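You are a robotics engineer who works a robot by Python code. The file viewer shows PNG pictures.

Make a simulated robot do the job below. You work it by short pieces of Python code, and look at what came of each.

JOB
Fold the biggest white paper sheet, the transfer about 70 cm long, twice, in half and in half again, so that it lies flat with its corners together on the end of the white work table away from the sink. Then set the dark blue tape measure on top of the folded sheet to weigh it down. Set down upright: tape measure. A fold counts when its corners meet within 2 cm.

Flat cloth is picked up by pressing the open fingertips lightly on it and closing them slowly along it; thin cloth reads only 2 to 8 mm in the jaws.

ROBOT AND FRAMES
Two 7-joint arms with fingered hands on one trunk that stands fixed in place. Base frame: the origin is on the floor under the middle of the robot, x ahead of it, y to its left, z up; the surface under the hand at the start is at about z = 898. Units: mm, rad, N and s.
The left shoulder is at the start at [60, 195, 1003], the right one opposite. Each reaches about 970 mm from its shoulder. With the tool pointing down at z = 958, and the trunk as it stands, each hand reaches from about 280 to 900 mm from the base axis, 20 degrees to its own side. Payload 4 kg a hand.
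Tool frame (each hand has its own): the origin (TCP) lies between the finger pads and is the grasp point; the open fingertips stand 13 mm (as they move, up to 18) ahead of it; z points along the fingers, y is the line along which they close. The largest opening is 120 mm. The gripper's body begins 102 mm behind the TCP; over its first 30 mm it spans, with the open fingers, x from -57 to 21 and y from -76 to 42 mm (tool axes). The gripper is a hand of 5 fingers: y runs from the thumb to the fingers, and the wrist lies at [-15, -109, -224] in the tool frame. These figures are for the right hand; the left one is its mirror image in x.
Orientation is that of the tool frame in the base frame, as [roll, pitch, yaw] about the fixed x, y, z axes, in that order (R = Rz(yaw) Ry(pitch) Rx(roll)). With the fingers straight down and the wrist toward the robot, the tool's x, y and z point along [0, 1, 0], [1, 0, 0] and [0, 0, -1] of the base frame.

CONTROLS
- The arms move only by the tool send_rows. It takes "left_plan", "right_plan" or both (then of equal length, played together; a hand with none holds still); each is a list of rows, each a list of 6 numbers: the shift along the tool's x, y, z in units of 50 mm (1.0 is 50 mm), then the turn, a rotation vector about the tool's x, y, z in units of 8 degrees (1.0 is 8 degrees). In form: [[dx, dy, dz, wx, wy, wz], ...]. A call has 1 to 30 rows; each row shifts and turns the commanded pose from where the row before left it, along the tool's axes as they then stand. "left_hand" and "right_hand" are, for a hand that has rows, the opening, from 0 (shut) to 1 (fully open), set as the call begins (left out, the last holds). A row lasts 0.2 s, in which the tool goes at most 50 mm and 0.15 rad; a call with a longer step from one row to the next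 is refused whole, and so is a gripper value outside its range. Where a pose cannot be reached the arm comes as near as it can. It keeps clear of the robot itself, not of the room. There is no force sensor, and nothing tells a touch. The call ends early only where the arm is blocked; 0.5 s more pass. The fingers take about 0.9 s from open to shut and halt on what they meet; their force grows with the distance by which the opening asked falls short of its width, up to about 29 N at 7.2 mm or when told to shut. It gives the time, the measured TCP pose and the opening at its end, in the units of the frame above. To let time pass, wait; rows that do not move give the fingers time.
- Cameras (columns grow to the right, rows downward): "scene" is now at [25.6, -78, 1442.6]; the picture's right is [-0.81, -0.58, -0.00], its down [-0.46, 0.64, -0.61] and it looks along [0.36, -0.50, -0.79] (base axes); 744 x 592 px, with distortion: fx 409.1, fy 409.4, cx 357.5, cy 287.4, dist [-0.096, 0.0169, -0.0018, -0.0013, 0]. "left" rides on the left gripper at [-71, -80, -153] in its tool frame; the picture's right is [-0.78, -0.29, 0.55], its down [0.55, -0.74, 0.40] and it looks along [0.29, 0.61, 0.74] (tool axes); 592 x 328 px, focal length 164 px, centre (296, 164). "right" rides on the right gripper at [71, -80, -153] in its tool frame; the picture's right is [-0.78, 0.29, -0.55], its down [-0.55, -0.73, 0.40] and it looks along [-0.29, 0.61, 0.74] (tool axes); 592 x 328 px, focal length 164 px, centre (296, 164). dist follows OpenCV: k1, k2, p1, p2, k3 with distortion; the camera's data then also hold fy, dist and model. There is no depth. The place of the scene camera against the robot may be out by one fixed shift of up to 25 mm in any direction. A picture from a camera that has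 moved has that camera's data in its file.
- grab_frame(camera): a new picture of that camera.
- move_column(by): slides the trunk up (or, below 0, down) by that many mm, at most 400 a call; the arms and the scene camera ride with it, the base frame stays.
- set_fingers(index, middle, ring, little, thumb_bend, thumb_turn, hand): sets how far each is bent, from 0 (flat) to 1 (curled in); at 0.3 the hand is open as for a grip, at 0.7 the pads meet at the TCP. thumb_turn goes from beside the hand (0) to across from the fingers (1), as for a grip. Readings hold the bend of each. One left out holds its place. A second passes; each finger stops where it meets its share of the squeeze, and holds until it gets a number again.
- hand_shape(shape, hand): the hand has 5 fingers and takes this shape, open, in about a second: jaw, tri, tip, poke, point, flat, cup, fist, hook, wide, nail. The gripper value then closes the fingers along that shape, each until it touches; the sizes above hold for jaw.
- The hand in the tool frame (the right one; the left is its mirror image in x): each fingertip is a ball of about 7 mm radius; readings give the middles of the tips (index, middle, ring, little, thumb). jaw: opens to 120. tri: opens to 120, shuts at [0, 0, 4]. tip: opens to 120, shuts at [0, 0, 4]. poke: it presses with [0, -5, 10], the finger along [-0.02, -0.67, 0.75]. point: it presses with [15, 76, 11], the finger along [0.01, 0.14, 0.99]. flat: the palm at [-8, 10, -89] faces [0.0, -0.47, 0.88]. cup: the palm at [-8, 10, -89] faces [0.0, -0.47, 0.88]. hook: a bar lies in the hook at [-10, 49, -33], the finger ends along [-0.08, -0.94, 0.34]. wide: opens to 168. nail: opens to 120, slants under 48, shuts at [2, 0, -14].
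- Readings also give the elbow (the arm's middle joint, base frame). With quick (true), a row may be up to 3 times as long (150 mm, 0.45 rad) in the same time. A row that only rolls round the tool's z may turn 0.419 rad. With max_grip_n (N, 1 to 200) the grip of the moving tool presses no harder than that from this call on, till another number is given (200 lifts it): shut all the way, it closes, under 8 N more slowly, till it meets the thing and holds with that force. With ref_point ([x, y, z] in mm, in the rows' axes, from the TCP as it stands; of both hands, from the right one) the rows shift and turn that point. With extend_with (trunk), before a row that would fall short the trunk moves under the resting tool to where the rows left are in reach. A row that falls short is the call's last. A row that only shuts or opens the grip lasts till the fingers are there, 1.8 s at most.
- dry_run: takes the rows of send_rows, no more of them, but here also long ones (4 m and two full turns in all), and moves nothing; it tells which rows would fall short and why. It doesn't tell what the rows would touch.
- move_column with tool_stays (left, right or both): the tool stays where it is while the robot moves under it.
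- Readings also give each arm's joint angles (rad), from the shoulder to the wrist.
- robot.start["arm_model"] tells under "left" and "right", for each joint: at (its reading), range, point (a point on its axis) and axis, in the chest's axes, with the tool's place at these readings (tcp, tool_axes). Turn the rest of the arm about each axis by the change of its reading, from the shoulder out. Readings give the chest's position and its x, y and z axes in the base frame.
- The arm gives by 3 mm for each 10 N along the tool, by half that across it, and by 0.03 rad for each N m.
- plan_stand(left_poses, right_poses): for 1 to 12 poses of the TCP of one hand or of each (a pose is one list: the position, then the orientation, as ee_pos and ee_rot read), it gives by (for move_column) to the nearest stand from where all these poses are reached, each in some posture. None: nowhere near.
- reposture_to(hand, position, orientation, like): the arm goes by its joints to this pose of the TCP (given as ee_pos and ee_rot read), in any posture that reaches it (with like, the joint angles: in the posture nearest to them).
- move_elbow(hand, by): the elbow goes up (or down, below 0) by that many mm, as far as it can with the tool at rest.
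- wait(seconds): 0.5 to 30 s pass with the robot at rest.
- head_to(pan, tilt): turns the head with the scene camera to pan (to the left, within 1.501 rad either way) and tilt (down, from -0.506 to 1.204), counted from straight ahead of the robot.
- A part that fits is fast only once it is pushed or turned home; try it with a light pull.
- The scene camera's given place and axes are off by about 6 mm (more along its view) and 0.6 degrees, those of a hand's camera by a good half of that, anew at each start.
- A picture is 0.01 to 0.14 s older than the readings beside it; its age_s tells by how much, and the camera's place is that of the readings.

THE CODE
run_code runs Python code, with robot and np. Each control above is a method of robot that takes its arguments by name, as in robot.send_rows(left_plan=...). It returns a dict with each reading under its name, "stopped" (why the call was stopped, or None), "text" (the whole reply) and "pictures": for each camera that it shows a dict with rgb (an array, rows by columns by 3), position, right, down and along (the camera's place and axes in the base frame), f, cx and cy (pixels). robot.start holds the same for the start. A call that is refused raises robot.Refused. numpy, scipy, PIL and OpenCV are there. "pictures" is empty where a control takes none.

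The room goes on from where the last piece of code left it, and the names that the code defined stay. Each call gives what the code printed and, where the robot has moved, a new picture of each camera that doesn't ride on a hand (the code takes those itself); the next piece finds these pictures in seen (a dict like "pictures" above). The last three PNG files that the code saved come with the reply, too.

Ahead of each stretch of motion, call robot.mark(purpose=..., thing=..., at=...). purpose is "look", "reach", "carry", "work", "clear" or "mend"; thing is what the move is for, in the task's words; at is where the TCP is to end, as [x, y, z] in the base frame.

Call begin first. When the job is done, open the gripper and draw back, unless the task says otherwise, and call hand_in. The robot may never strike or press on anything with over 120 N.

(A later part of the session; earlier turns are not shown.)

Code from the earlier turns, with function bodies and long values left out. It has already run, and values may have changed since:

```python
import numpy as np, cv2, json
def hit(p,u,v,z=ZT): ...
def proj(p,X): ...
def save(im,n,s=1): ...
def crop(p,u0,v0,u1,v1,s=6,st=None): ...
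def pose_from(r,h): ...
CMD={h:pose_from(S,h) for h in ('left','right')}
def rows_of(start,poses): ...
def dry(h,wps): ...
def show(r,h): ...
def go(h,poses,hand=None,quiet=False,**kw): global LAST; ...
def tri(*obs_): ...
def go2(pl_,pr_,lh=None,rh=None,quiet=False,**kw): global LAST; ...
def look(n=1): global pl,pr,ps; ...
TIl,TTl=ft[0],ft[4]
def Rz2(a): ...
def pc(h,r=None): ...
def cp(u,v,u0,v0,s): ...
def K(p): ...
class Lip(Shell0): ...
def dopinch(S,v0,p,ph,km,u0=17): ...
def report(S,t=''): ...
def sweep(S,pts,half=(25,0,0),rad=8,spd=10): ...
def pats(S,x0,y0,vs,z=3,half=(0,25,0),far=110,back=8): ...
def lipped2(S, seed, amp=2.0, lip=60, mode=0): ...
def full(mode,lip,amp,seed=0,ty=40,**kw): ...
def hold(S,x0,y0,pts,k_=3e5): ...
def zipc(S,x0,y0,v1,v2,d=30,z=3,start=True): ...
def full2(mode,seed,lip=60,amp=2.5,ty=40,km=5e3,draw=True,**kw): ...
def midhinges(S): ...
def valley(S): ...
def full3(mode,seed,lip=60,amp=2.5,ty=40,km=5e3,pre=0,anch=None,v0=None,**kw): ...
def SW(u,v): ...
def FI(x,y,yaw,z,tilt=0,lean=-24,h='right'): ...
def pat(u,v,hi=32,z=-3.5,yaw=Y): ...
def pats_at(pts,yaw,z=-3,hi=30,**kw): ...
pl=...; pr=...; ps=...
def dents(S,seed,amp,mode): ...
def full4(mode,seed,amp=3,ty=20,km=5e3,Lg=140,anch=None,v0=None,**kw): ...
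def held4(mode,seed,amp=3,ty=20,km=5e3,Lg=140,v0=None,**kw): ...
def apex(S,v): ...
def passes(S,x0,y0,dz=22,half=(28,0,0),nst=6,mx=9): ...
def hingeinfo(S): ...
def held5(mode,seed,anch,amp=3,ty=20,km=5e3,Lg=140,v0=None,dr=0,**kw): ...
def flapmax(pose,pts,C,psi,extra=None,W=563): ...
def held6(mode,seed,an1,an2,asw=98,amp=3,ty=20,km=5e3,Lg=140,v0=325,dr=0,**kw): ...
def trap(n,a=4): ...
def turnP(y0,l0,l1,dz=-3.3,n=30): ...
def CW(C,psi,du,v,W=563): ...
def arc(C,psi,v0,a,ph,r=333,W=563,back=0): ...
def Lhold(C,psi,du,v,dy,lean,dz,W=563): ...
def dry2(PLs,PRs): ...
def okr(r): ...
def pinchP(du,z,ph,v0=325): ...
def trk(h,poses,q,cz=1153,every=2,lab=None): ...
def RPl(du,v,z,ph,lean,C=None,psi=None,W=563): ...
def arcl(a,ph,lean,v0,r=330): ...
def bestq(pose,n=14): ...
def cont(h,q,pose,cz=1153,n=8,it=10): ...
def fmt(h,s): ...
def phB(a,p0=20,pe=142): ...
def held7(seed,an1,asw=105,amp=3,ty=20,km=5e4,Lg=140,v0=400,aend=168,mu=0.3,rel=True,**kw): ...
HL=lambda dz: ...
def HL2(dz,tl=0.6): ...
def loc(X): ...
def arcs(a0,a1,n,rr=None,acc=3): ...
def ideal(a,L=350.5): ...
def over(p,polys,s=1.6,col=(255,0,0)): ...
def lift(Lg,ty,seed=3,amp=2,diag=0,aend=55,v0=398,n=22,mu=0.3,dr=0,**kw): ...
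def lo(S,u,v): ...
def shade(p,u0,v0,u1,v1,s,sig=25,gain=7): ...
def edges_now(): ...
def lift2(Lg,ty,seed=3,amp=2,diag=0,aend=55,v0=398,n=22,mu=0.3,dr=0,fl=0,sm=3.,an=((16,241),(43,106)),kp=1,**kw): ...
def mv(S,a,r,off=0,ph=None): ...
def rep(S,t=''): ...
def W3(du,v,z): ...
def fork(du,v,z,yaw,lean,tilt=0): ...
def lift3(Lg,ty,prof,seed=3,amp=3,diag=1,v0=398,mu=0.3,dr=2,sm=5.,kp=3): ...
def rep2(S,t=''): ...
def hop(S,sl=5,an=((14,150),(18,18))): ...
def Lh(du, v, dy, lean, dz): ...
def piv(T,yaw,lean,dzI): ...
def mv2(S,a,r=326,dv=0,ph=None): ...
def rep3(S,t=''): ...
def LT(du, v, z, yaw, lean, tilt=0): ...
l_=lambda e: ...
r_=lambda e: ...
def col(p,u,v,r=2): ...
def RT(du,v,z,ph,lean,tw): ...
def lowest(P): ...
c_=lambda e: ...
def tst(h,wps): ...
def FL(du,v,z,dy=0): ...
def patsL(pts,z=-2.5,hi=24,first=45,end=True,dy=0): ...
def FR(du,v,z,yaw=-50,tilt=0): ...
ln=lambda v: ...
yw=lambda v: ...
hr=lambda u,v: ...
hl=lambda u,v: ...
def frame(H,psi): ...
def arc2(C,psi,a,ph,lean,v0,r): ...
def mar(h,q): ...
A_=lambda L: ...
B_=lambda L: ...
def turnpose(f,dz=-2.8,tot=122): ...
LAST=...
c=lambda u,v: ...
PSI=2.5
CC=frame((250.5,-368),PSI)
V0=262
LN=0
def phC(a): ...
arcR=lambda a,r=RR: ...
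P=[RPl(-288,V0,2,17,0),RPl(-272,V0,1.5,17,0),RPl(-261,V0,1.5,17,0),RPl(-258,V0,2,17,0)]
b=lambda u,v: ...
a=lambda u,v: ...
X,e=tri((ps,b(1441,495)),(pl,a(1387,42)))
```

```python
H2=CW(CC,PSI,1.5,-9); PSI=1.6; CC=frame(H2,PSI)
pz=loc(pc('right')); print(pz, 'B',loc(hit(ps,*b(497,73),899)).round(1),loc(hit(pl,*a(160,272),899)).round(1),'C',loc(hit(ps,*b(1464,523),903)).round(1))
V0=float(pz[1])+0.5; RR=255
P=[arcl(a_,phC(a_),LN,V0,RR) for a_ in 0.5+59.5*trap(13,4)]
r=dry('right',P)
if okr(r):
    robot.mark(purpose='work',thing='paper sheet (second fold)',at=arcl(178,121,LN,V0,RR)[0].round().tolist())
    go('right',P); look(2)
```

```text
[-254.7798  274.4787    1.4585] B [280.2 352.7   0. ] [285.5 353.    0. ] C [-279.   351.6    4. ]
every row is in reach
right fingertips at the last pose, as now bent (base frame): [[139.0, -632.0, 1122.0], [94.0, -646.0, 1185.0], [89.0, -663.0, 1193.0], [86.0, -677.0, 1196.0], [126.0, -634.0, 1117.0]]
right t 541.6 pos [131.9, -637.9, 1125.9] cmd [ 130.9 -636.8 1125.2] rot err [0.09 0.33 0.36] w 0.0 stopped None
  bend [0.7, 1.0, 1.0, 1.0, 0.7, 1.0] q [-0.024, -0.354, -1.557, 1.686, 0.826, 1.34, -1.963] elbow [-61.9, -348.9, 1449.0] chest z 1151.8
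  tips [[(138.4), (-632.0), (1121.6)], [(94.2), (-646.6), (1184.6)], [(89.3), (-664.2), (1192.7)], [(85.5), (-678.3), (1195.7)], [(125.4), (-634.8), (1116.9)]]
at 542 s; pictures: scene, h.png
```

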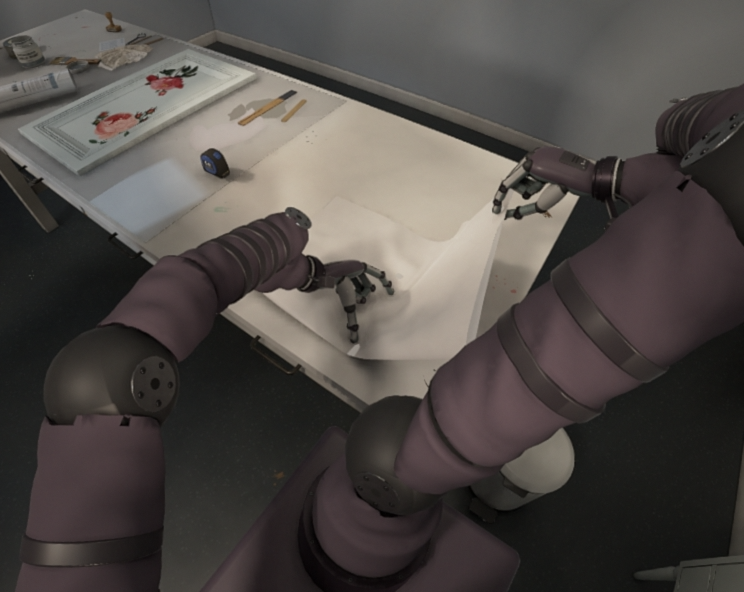

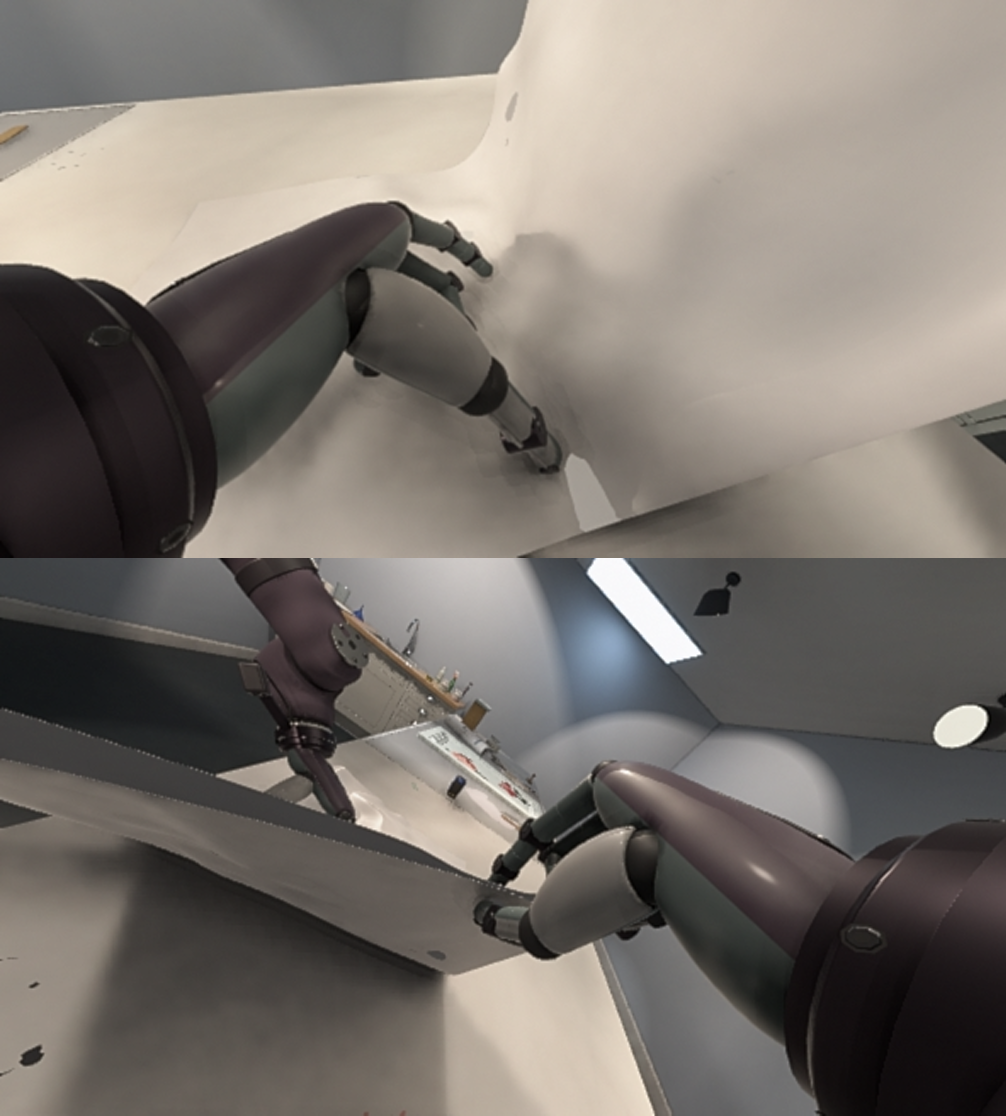

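```python
def ideal(a,L=281.5,W=350):
    a=np.radians(a); f=lambda s,v: np.r_[CW(CC,PSI,-s*np.cos(a),v),899+s*np.sin(a)]; b=lambda s,v: np.r_[CW(CC,PSI,s,v),899]
    return [[f(0,0),f(L,0),f(L,W),f(0,W),f(0,0)],[b(0,0),b(L,0),b(L,W),b(0,W)]]
save(over(ps,ideal(60)),'s0.png')
P=[arcl(a_,phC(a_),LN,V0,RR+1) for a_ in 60+38*trap(9,3)]
r=dry('right',P)
if okr(r):
    go('right',P); look(2); save(over(ps,ideal(98)),'s.png')
```

```text
every row is in reach
right fingertips at the last pose, as now bent (base frame): [[302.0, -628.0, 1151.0], [293.0, -641.0, 1228.0], [293.0, -658.0, 1237.0], [292.0, -671.0, 1242.0], [288.0, -630.0, 1153.0]]
right t 544.1 pos [298.9, -633.6, 1158.0] cmd [ 296.7 -632.1 1157.7] rot err [0.22 0.   0.16] w 0.0 stopped None
  bend [0.7, 1.0, 1.0, 1.0, 0.7, 1.0] q [0.396, -0.099, -0.597, 1.627, 0.38, 1.018, -1.258] elbow [47.5, -333.5, 1482.4] chest z 1152.4
  tips [[(302.4), (-627.8), (1151.0)], [(294.5), (-641.0), (1227.8)], [(294.2), (-658.4), (1237.6)], [(292.5), (-672.5), (1242.3)], [(288.8), (-630.7), (1153.2)]]
at 544 s; pictures: scene, s0.png, h.png, s.png
```

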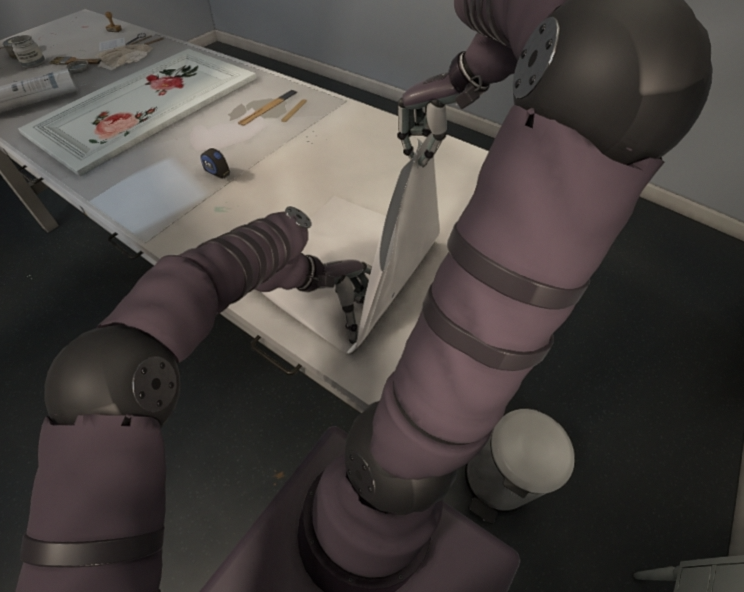

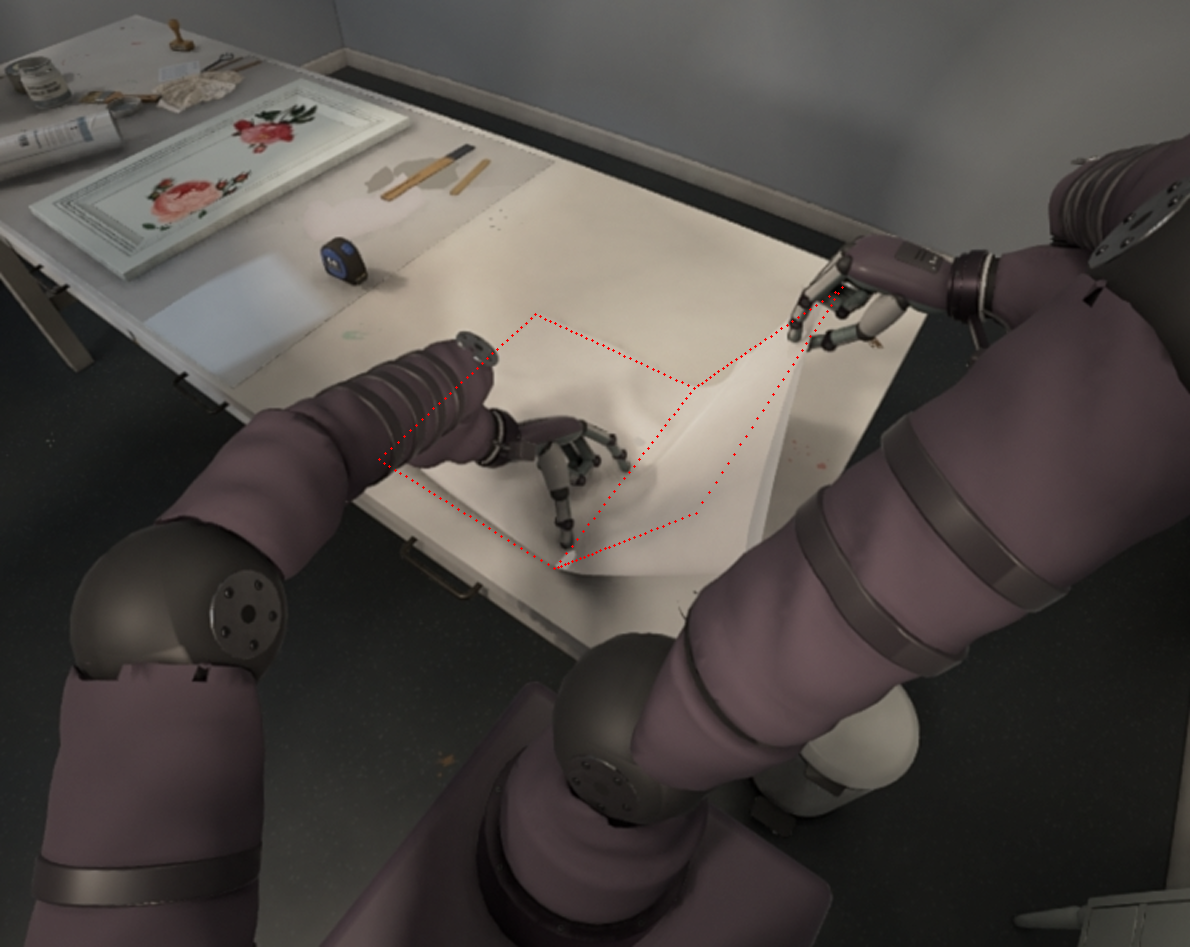

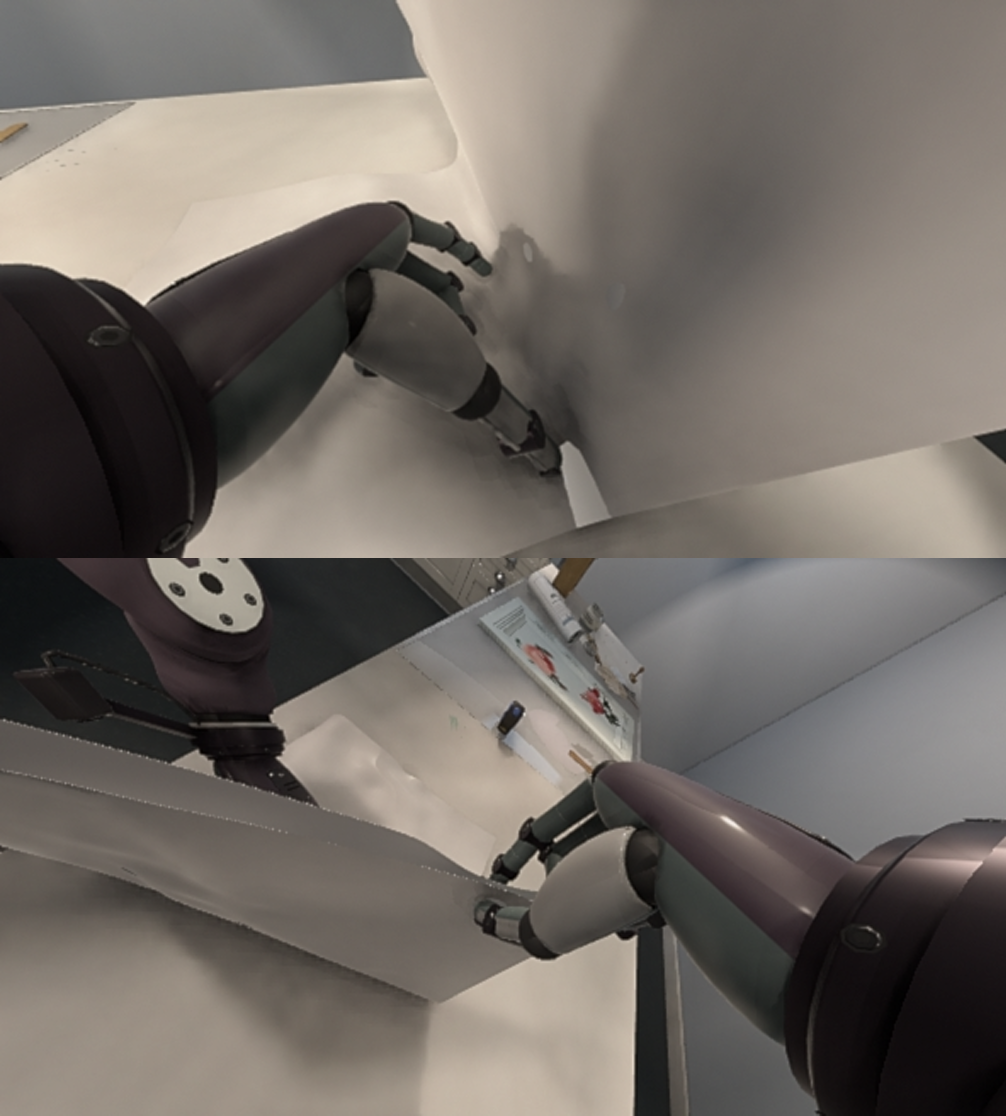

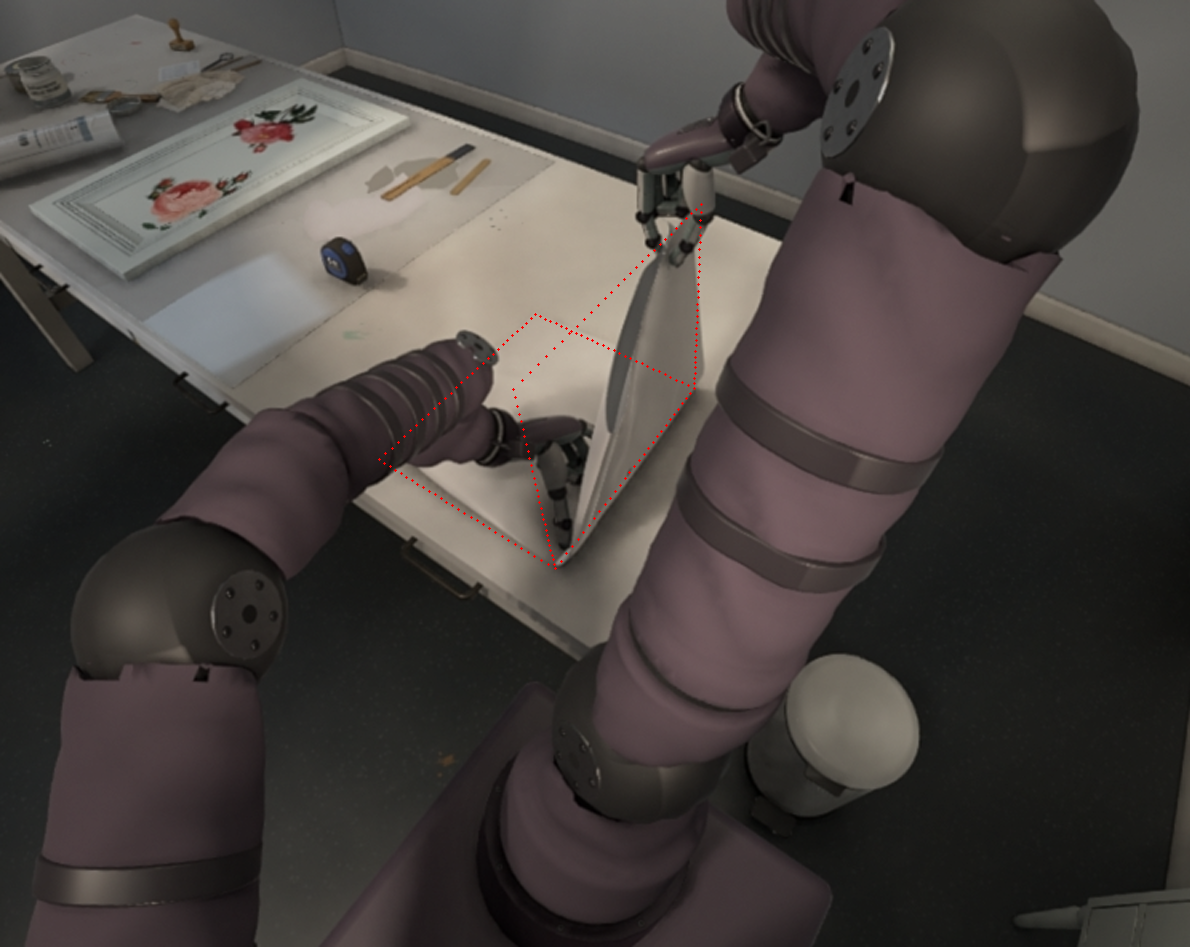

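```python
show(LAST,'left'); print(LAST['left_fingertips'])
p,Rr=pose_from(LAST,'left'); print([loc(p+Rr@np.array(t)).round(1).tolist() for t in LAST['left_fingertips']],'cam',loc(np.array(pl['position'])))
save(crop(pl,270,215,400,328,9,(20,200)),'a.png'); save(crop(ps,300,180,450,370,6,(50,200)),'b.png')
print((proj(pl,p+Rr@np.array(LAST['left_fingertips'][4]))[0]+.5-[270,215])*9-.5)
print('B',loc(hit(pl,*hl(190,203),899)).round(1))
```

```text
left t 544.1 pos [265.0, -459.1, 909.2] cmd [ 264.3 -459.9  905.2] rot err [-0.06  0.11 -0.49] w 120.1 stopped None
  bend [0.29, 0.93, 0.95, 0.96, 0.28, 0.91] q [-0.922, 1.396, 0.204, 1.037, 0.62, 0.738, -0.75] elbow [267.4, -70.0, 1270.5] chest z 1152.4
  tips [[(266.1), (-527.1), (906.6)], [(303.3), (-448.5), (951.1)], [(321.7), (-445.4), (949.2)], [(336.9), (-443.1), (948.5)], [(260.9), (-391.6), (907.0)]]
[[0.4, 67.9, 4.7], [7.7, -7.7, -56.7], [24.0, -9.9, -65.8], [36.9, -11.4, -74.0], [-0.1, -67.7, 1.0]]
[[9.8, 168.5, 7.6], [49.1, 91.0, 52.1], [67.7, 88.4, 50.2], [82.9, 86.5, 49.5], [8.4, 32.9, 8.0]] cam [ 36.9316  14.4919 172.7333]
[482.5906 458.7189]
B [293.2 353.    0. ]
at 544 s; pictures: a.png, b.png
```

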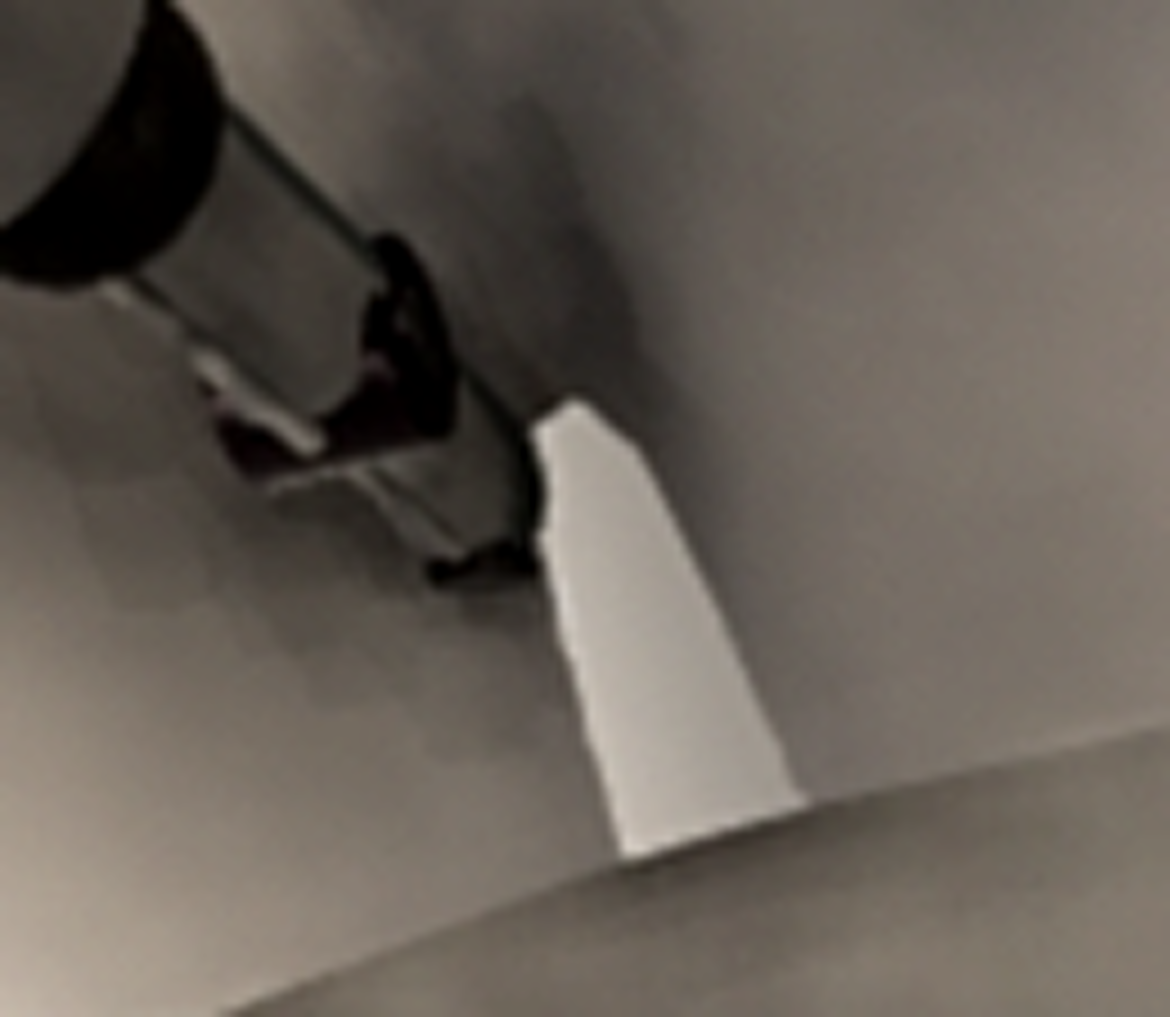

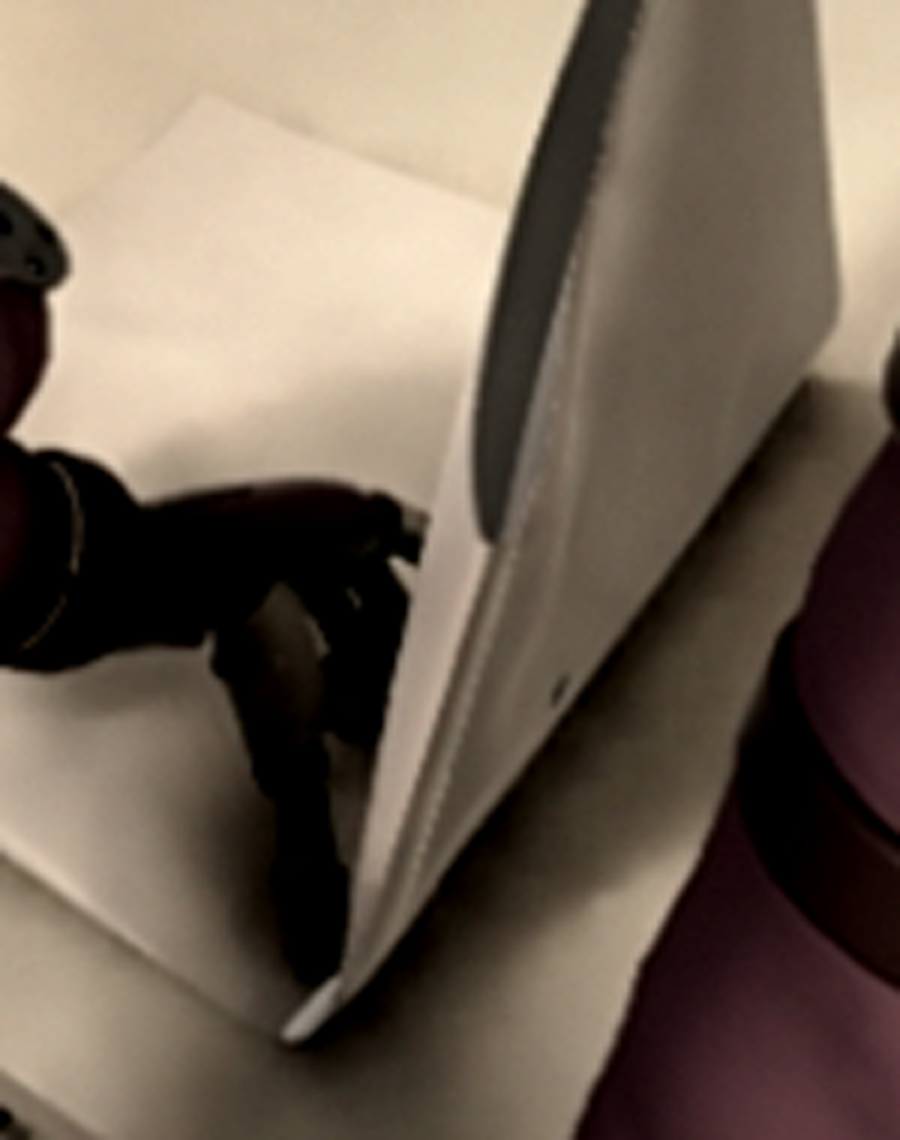

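```python
print('B',loc(hit(ps,*cp(208,93,300,180,6),899)).round(1),'edge',loc(hit(ps,*cp(60,215,300,180,6),899)).round(1))
print('kink',[loc(hit(pl,*cp(*u,270,215,9),z)).round(1) for u in ((625,857),(810,802)) for z in (902,915)])
print(tri((pl,cp(625,857,270,215,9)),(ps,cp(283,1037,300,180,6)))); print(loc(tri((pl,cp(625,857,270,215,9)),(ps,cp(283,1037,300,180,6)))[0]))
print('N from right cam',loc(hit(pr,*hr(343,714),906)).round(1))
T=CMD['left'][0]+CMD['left'][1]@TTl; print(loc(T))
fs=trap(12,3)
PLs=[piv(T,PSI+0.9-90,35,8),piv(T,PSI+0.9-89,35.5,22)]+[piv(T+np.r_[Rz2(PSI)@[3*f,0],0],PSI-89+84*f,36+7*f,np.interp(f,[0,0.2,0.85,1],[28,38,38,24])) for f in fs]
T2=T+np.r_[Rz2(PSI)@[3,0],0]
PLs+=[piv(T2,PSI-5,43,z) for z in (12,3,0)]
PRs=[arcl(a_,phC(a_),LN,V0,RR-1) for a_ in 98+14*np.clip(np.linspace(-0.3,1,len(PLs)),0,1)]
r=dry2(PLs,PRs); print(loc(PLs[-1][0]+PLs[-1][1]@TIl))
```

```text
B [284.4 353.1   0. ] edge [289.4 258.5   0. ]
kink [array([6.7, 2.6, 3. ]), array([ 9. ,  3.5, 16. ]), array([-10.4,   1.6,   3. ]), array([-6.8,  2.6, 16. ])]
(array([ 256.3, -362.6,  898.1]), [[0.9, -2.9], [-1.1, 0.2]])
[ 4.5901  3.7865 -0.9   ]
N from right cam [309.7  19.3   7. ]
[ 8.502  34.7985  4.5   ]
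every row is in reach
[144.8326  49.8378   4.5   ]
at 544 s; pictures: scene
```

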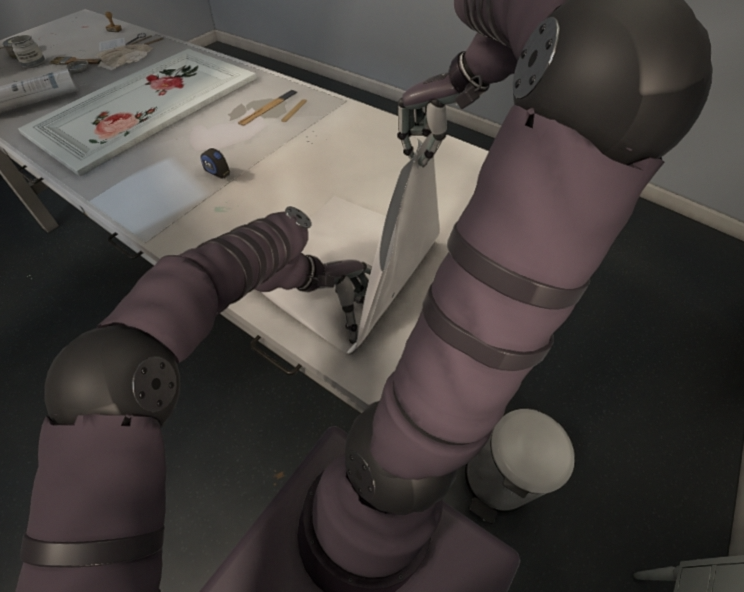

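```python
PLs=[piv(T,PSI+0.9-90,35,8),piv(T,PSI+0.9-89,35.5,22)]+[piv(T+np.r_[Rz2(PSI)@[3*f,0],0.5*f],PSI-89+89*f,36+9*f,np.interp(f,[0,0.2,0.85,1],[28,38,38,28])) for f in trap(14,3)]
T2=T+np.r_[Rz2(PSI)@[3,0],0.5]
PLs+=[piv(T2,PSI,45,z) for z in (14,4,0)]
PRs=[arcl(a_,phC(a_),LN,V0,RR-1) for a_ in 98+14*np.clip(np.linspace(-0.3,1,len(PLs)),0,1)]
print(np.abs(np.linalg.norm(np.array(rows_of(CMD['left'],PLs))[:,3:],axis=1)).max())
r=dry2(PLs,PRs)
if okr(r):
    go2(PLs,PRs); look(2); save(over(ps,ideal(112)),'s.png')
```

```text
0.9612651540864392
every row is in reach
left t 548.5 pos [331.6, -390.4, 909.2] cmd [ 330.5 -391.2  905.4] rot err [-0.22 -0.16 -0.16] w 108.2 stopped None
  bend [0.3, 0.93, 0.95, 0.96, 0.38, 0.96] q [-0.138, 1.801, 1.222, 1.895, 0.435, -1.449, -0.705] elbow [395.4, 85.9, 1095.7] chest z 1152.5
  tips [[(398.6), (-392.0), (907.6)], [(321.6), (-345.1), (943.5)], [(319.0), (-327.2), (938.3)], [(317.1), (-312.3), (934.9)], [(268.6), (-394.9), (907.3)]]
right t 548.5 pos [359.0, -631.6, 1140.6] cmd [ 356.9 -630.4 1139.3] rot err [0.23 0.31 0.11] w 0.0 stopped None
  bend [0.7, 1.0, 1.0, 1.0, 0.7, 1.0] q [0.339, 0.059, -0.531, 1.539, 0.241, 0.998, -1.049] elbow [104.8, -349.1, 1470.3] chest z 1152.5
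  tips [[(361.4), (-625.8), (1133.1)], [(365.1), (-639.1), (1210.3)], [(366.4), (-656.5), (1220.0)], [(365.4), (-670.6), (1224.9)], [(348.3), (-628.7), (1137.4)]]
at 549 s; pictures: scene, h.png, s.png
```

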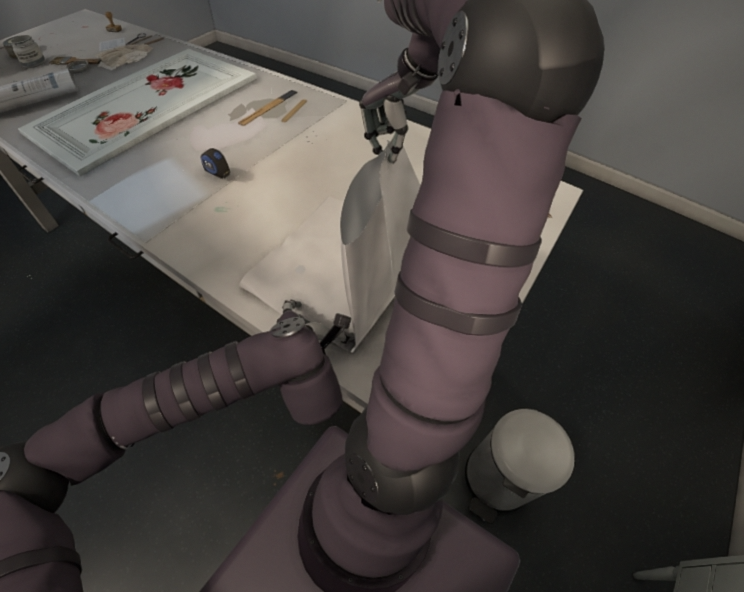

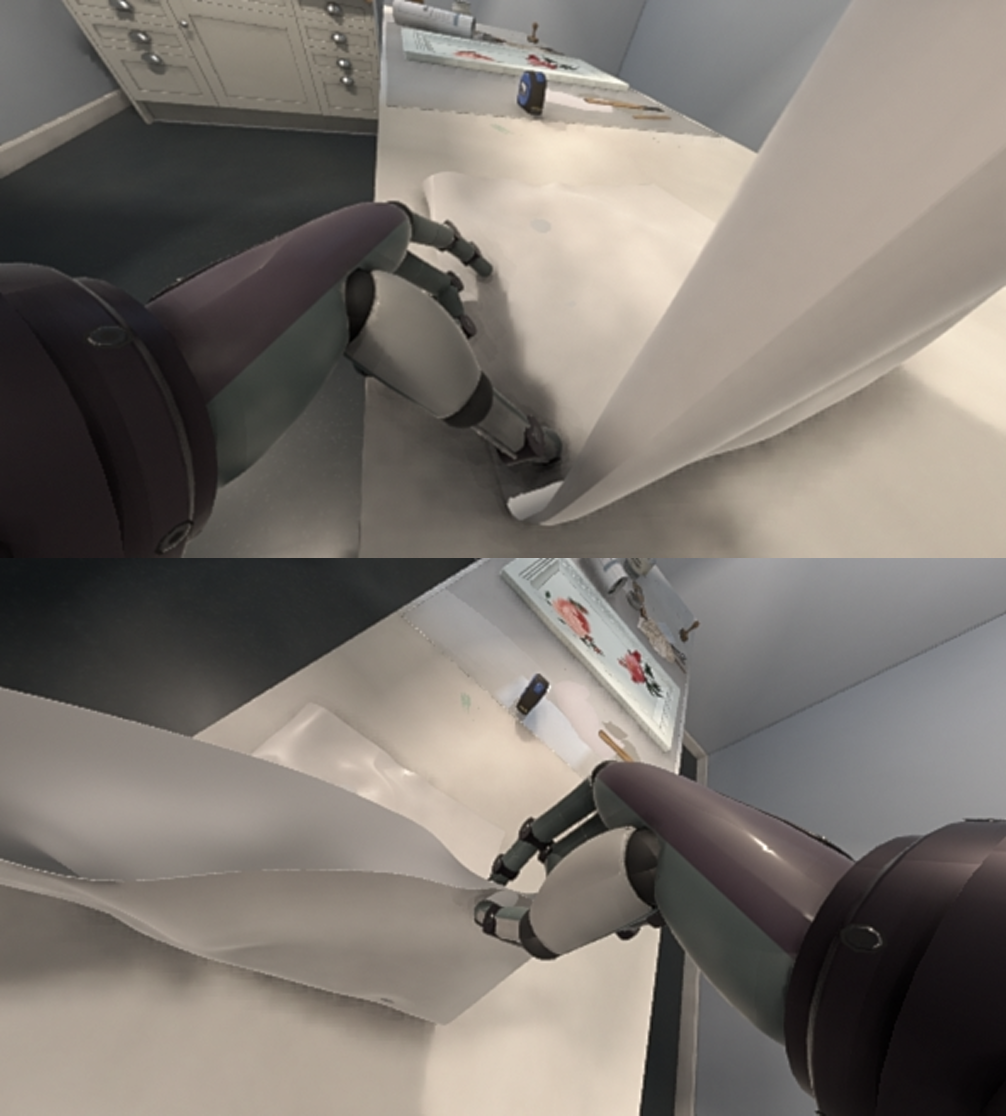

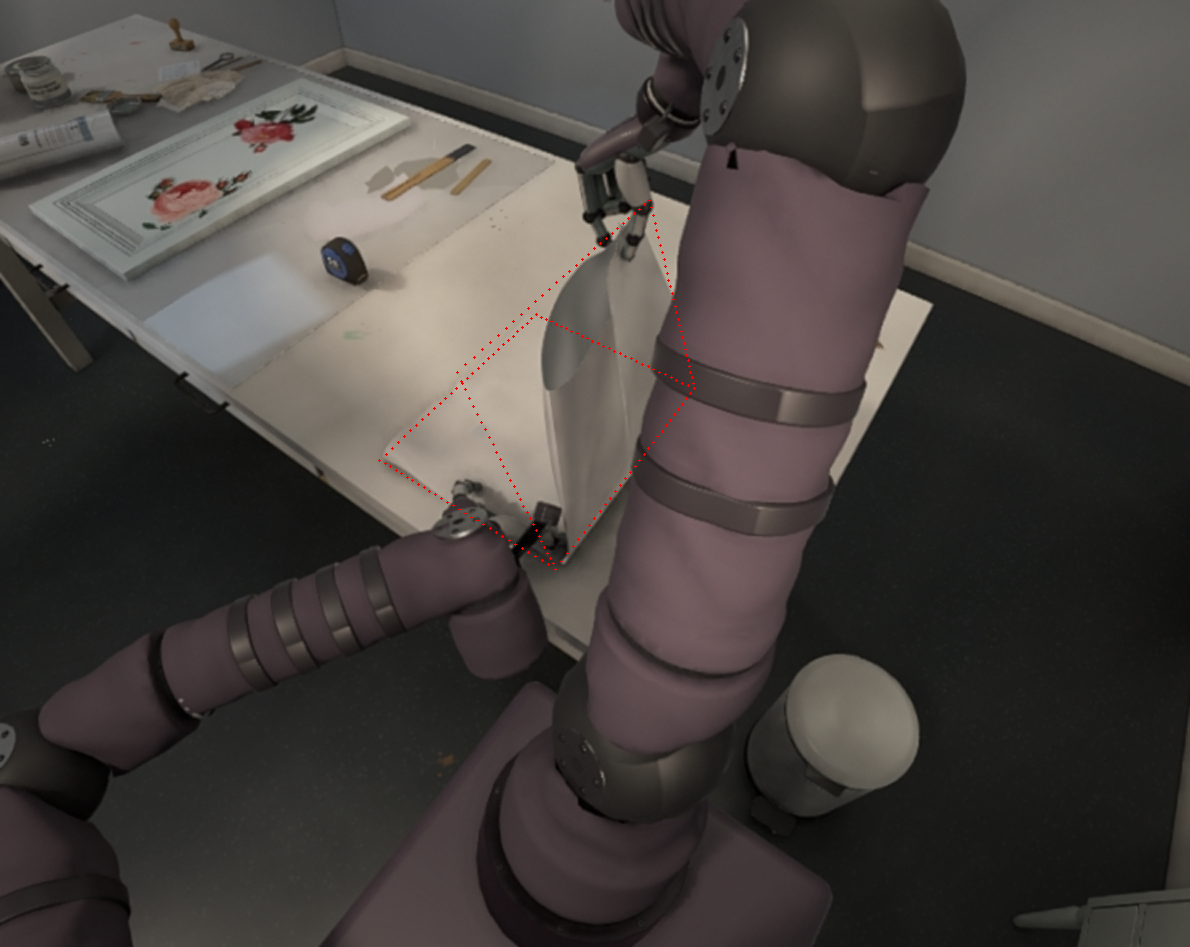

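```python
P=[arcl(a_,phC(a_),LN,V0,RR-1) for a_ in 112+33*trap(8,3)]
r=dry('right',P)
if okr(r):
    go('right',P); look(2); save(over(ps,ideal(145)),'s.png')
```

```text
every row is in reach
right fingertips at the last pose, as now bent (base frame): [[472.0, -623.0, 1040.0], [502.0, -636.0, 1112.0], [506.0, -652.0, 1120.0], [508.0, -665.0, 1125.0], [461.0, -625.0, 1049.0]]
right t 552.9 pos [472.3, -626.6, 1047.6] cmd [ 471.3 -627.2 1048.3] rot err [ 0.28  0.37 -0.29] w 0.0 stopped None
  bend [0.7, 1.0, 1.0, 1.0, 0.7, 1.0] q [0.318, 0.572, -0.48, 1.154, 0.093, 1.141, -0.768] elbow [262.8, -371.4, 1386.1] chest z 1152.8
  tips [[(471.9), (-620.8), (1039.7)], [(502.4), (-633.5), (1110.8)], [(507.1), (-650.9), (1119.6)], [(507.9), (-664.9), (1124.6)], [(461.1), (-623.7), (1048.3)]]
at 553 s; pictures: scene, h.png, s.png
```

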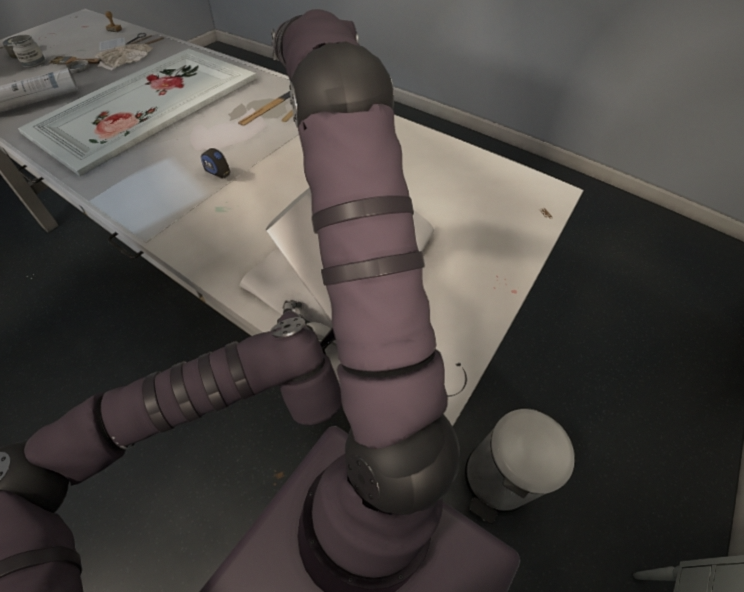

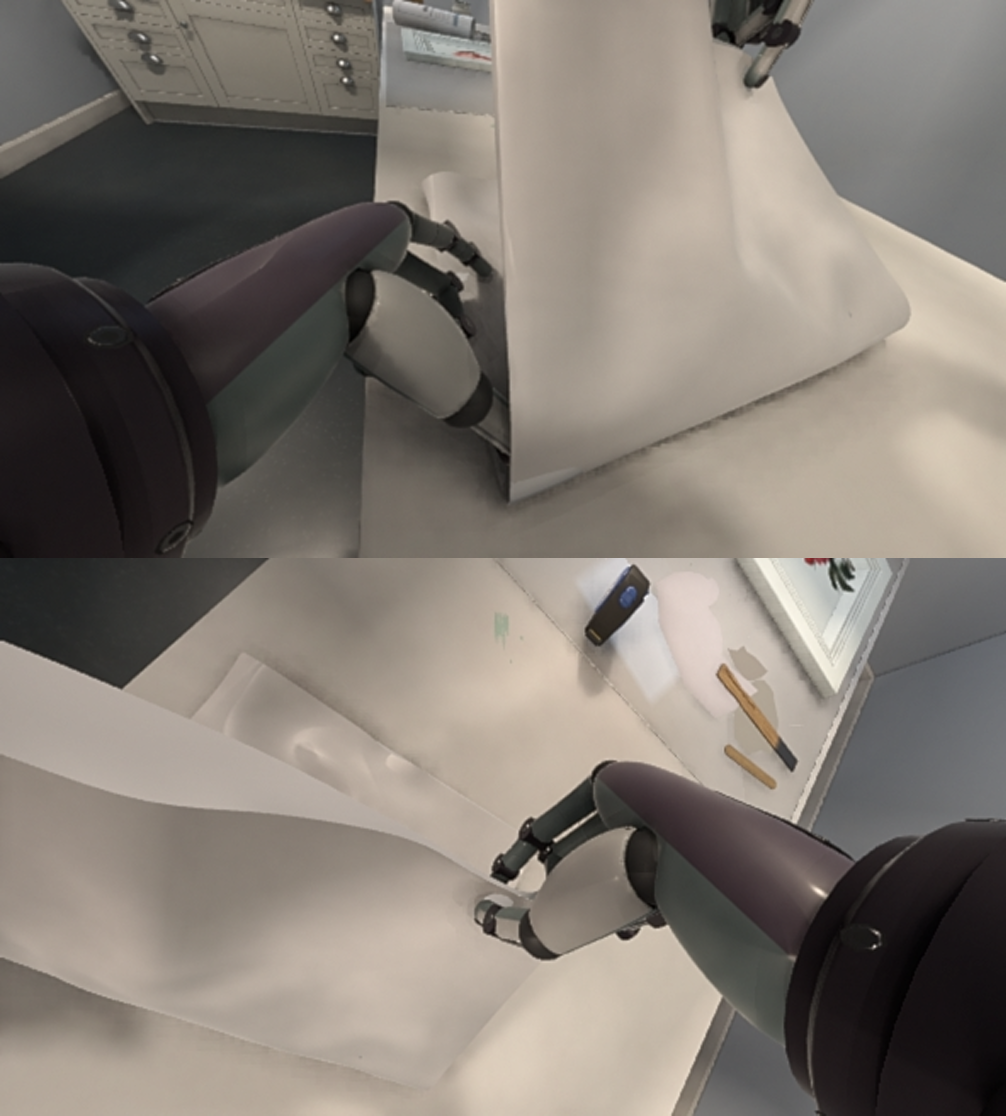

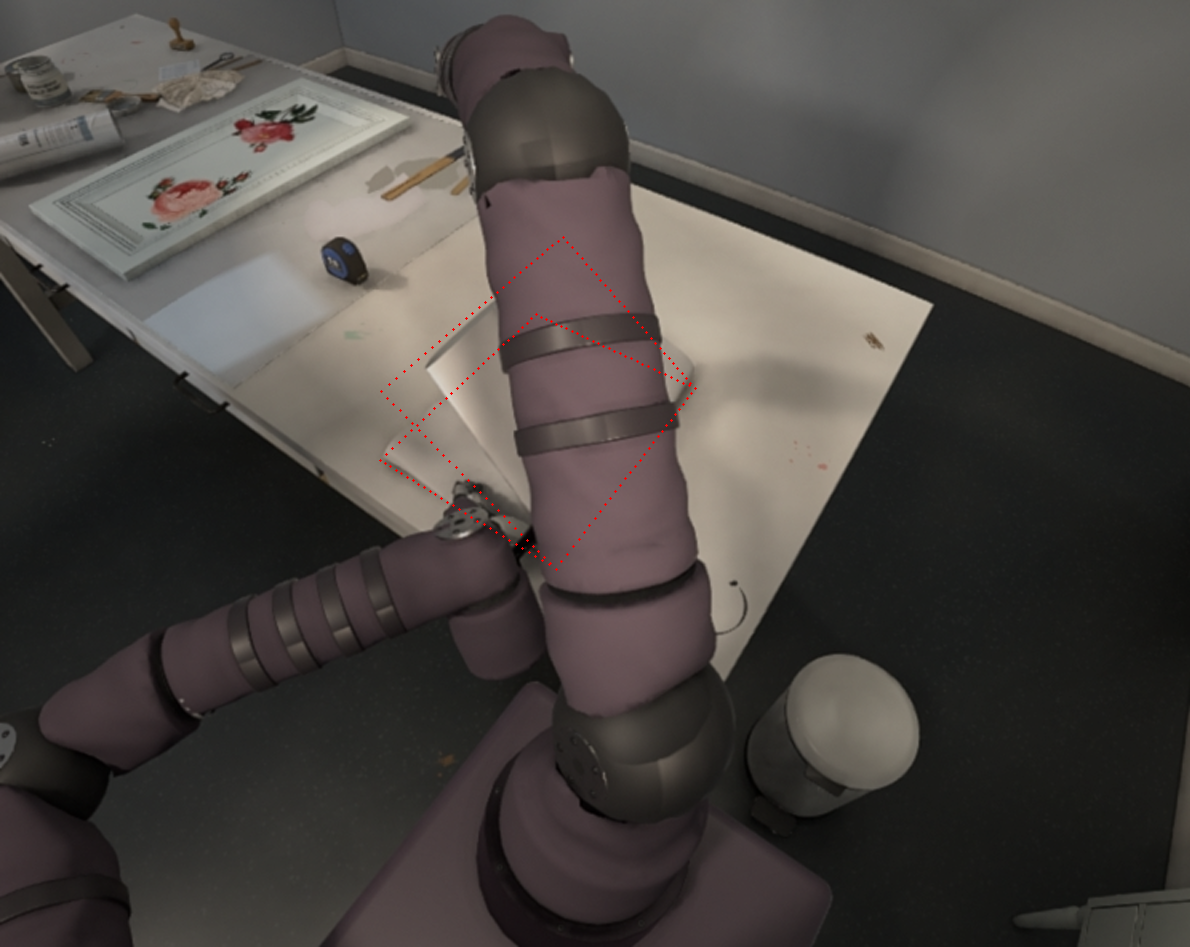

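```python
look(4)
save(crop(pl,230,90,545,315,4.5,(70,220)),'a.png'); save(crop(pr,100,40,340,220,6,(120,225)),'c.png'); save(crop(ps,225,180,345,340,7,(80,215)),'b.png')
p,Rr=pose_from(LAST,'left'); print([loc(p+Rr@np.array(t)).round(1).tolist() for t in LAST['left_fingertips']],'cam',loc(np.array(pl['position'])))
```

```text
[[146.0, 37.2, 8.6], [70.3, -11.9, 44.5], [68.1, -29.9, 39.3], [66.6, -44.8, 35.9], [15.9, 36.4, 8.3]] cam [ -7.7778 -24.1488 164.9717]
at 555 s; pictures: a.png, c.png, b.png
```

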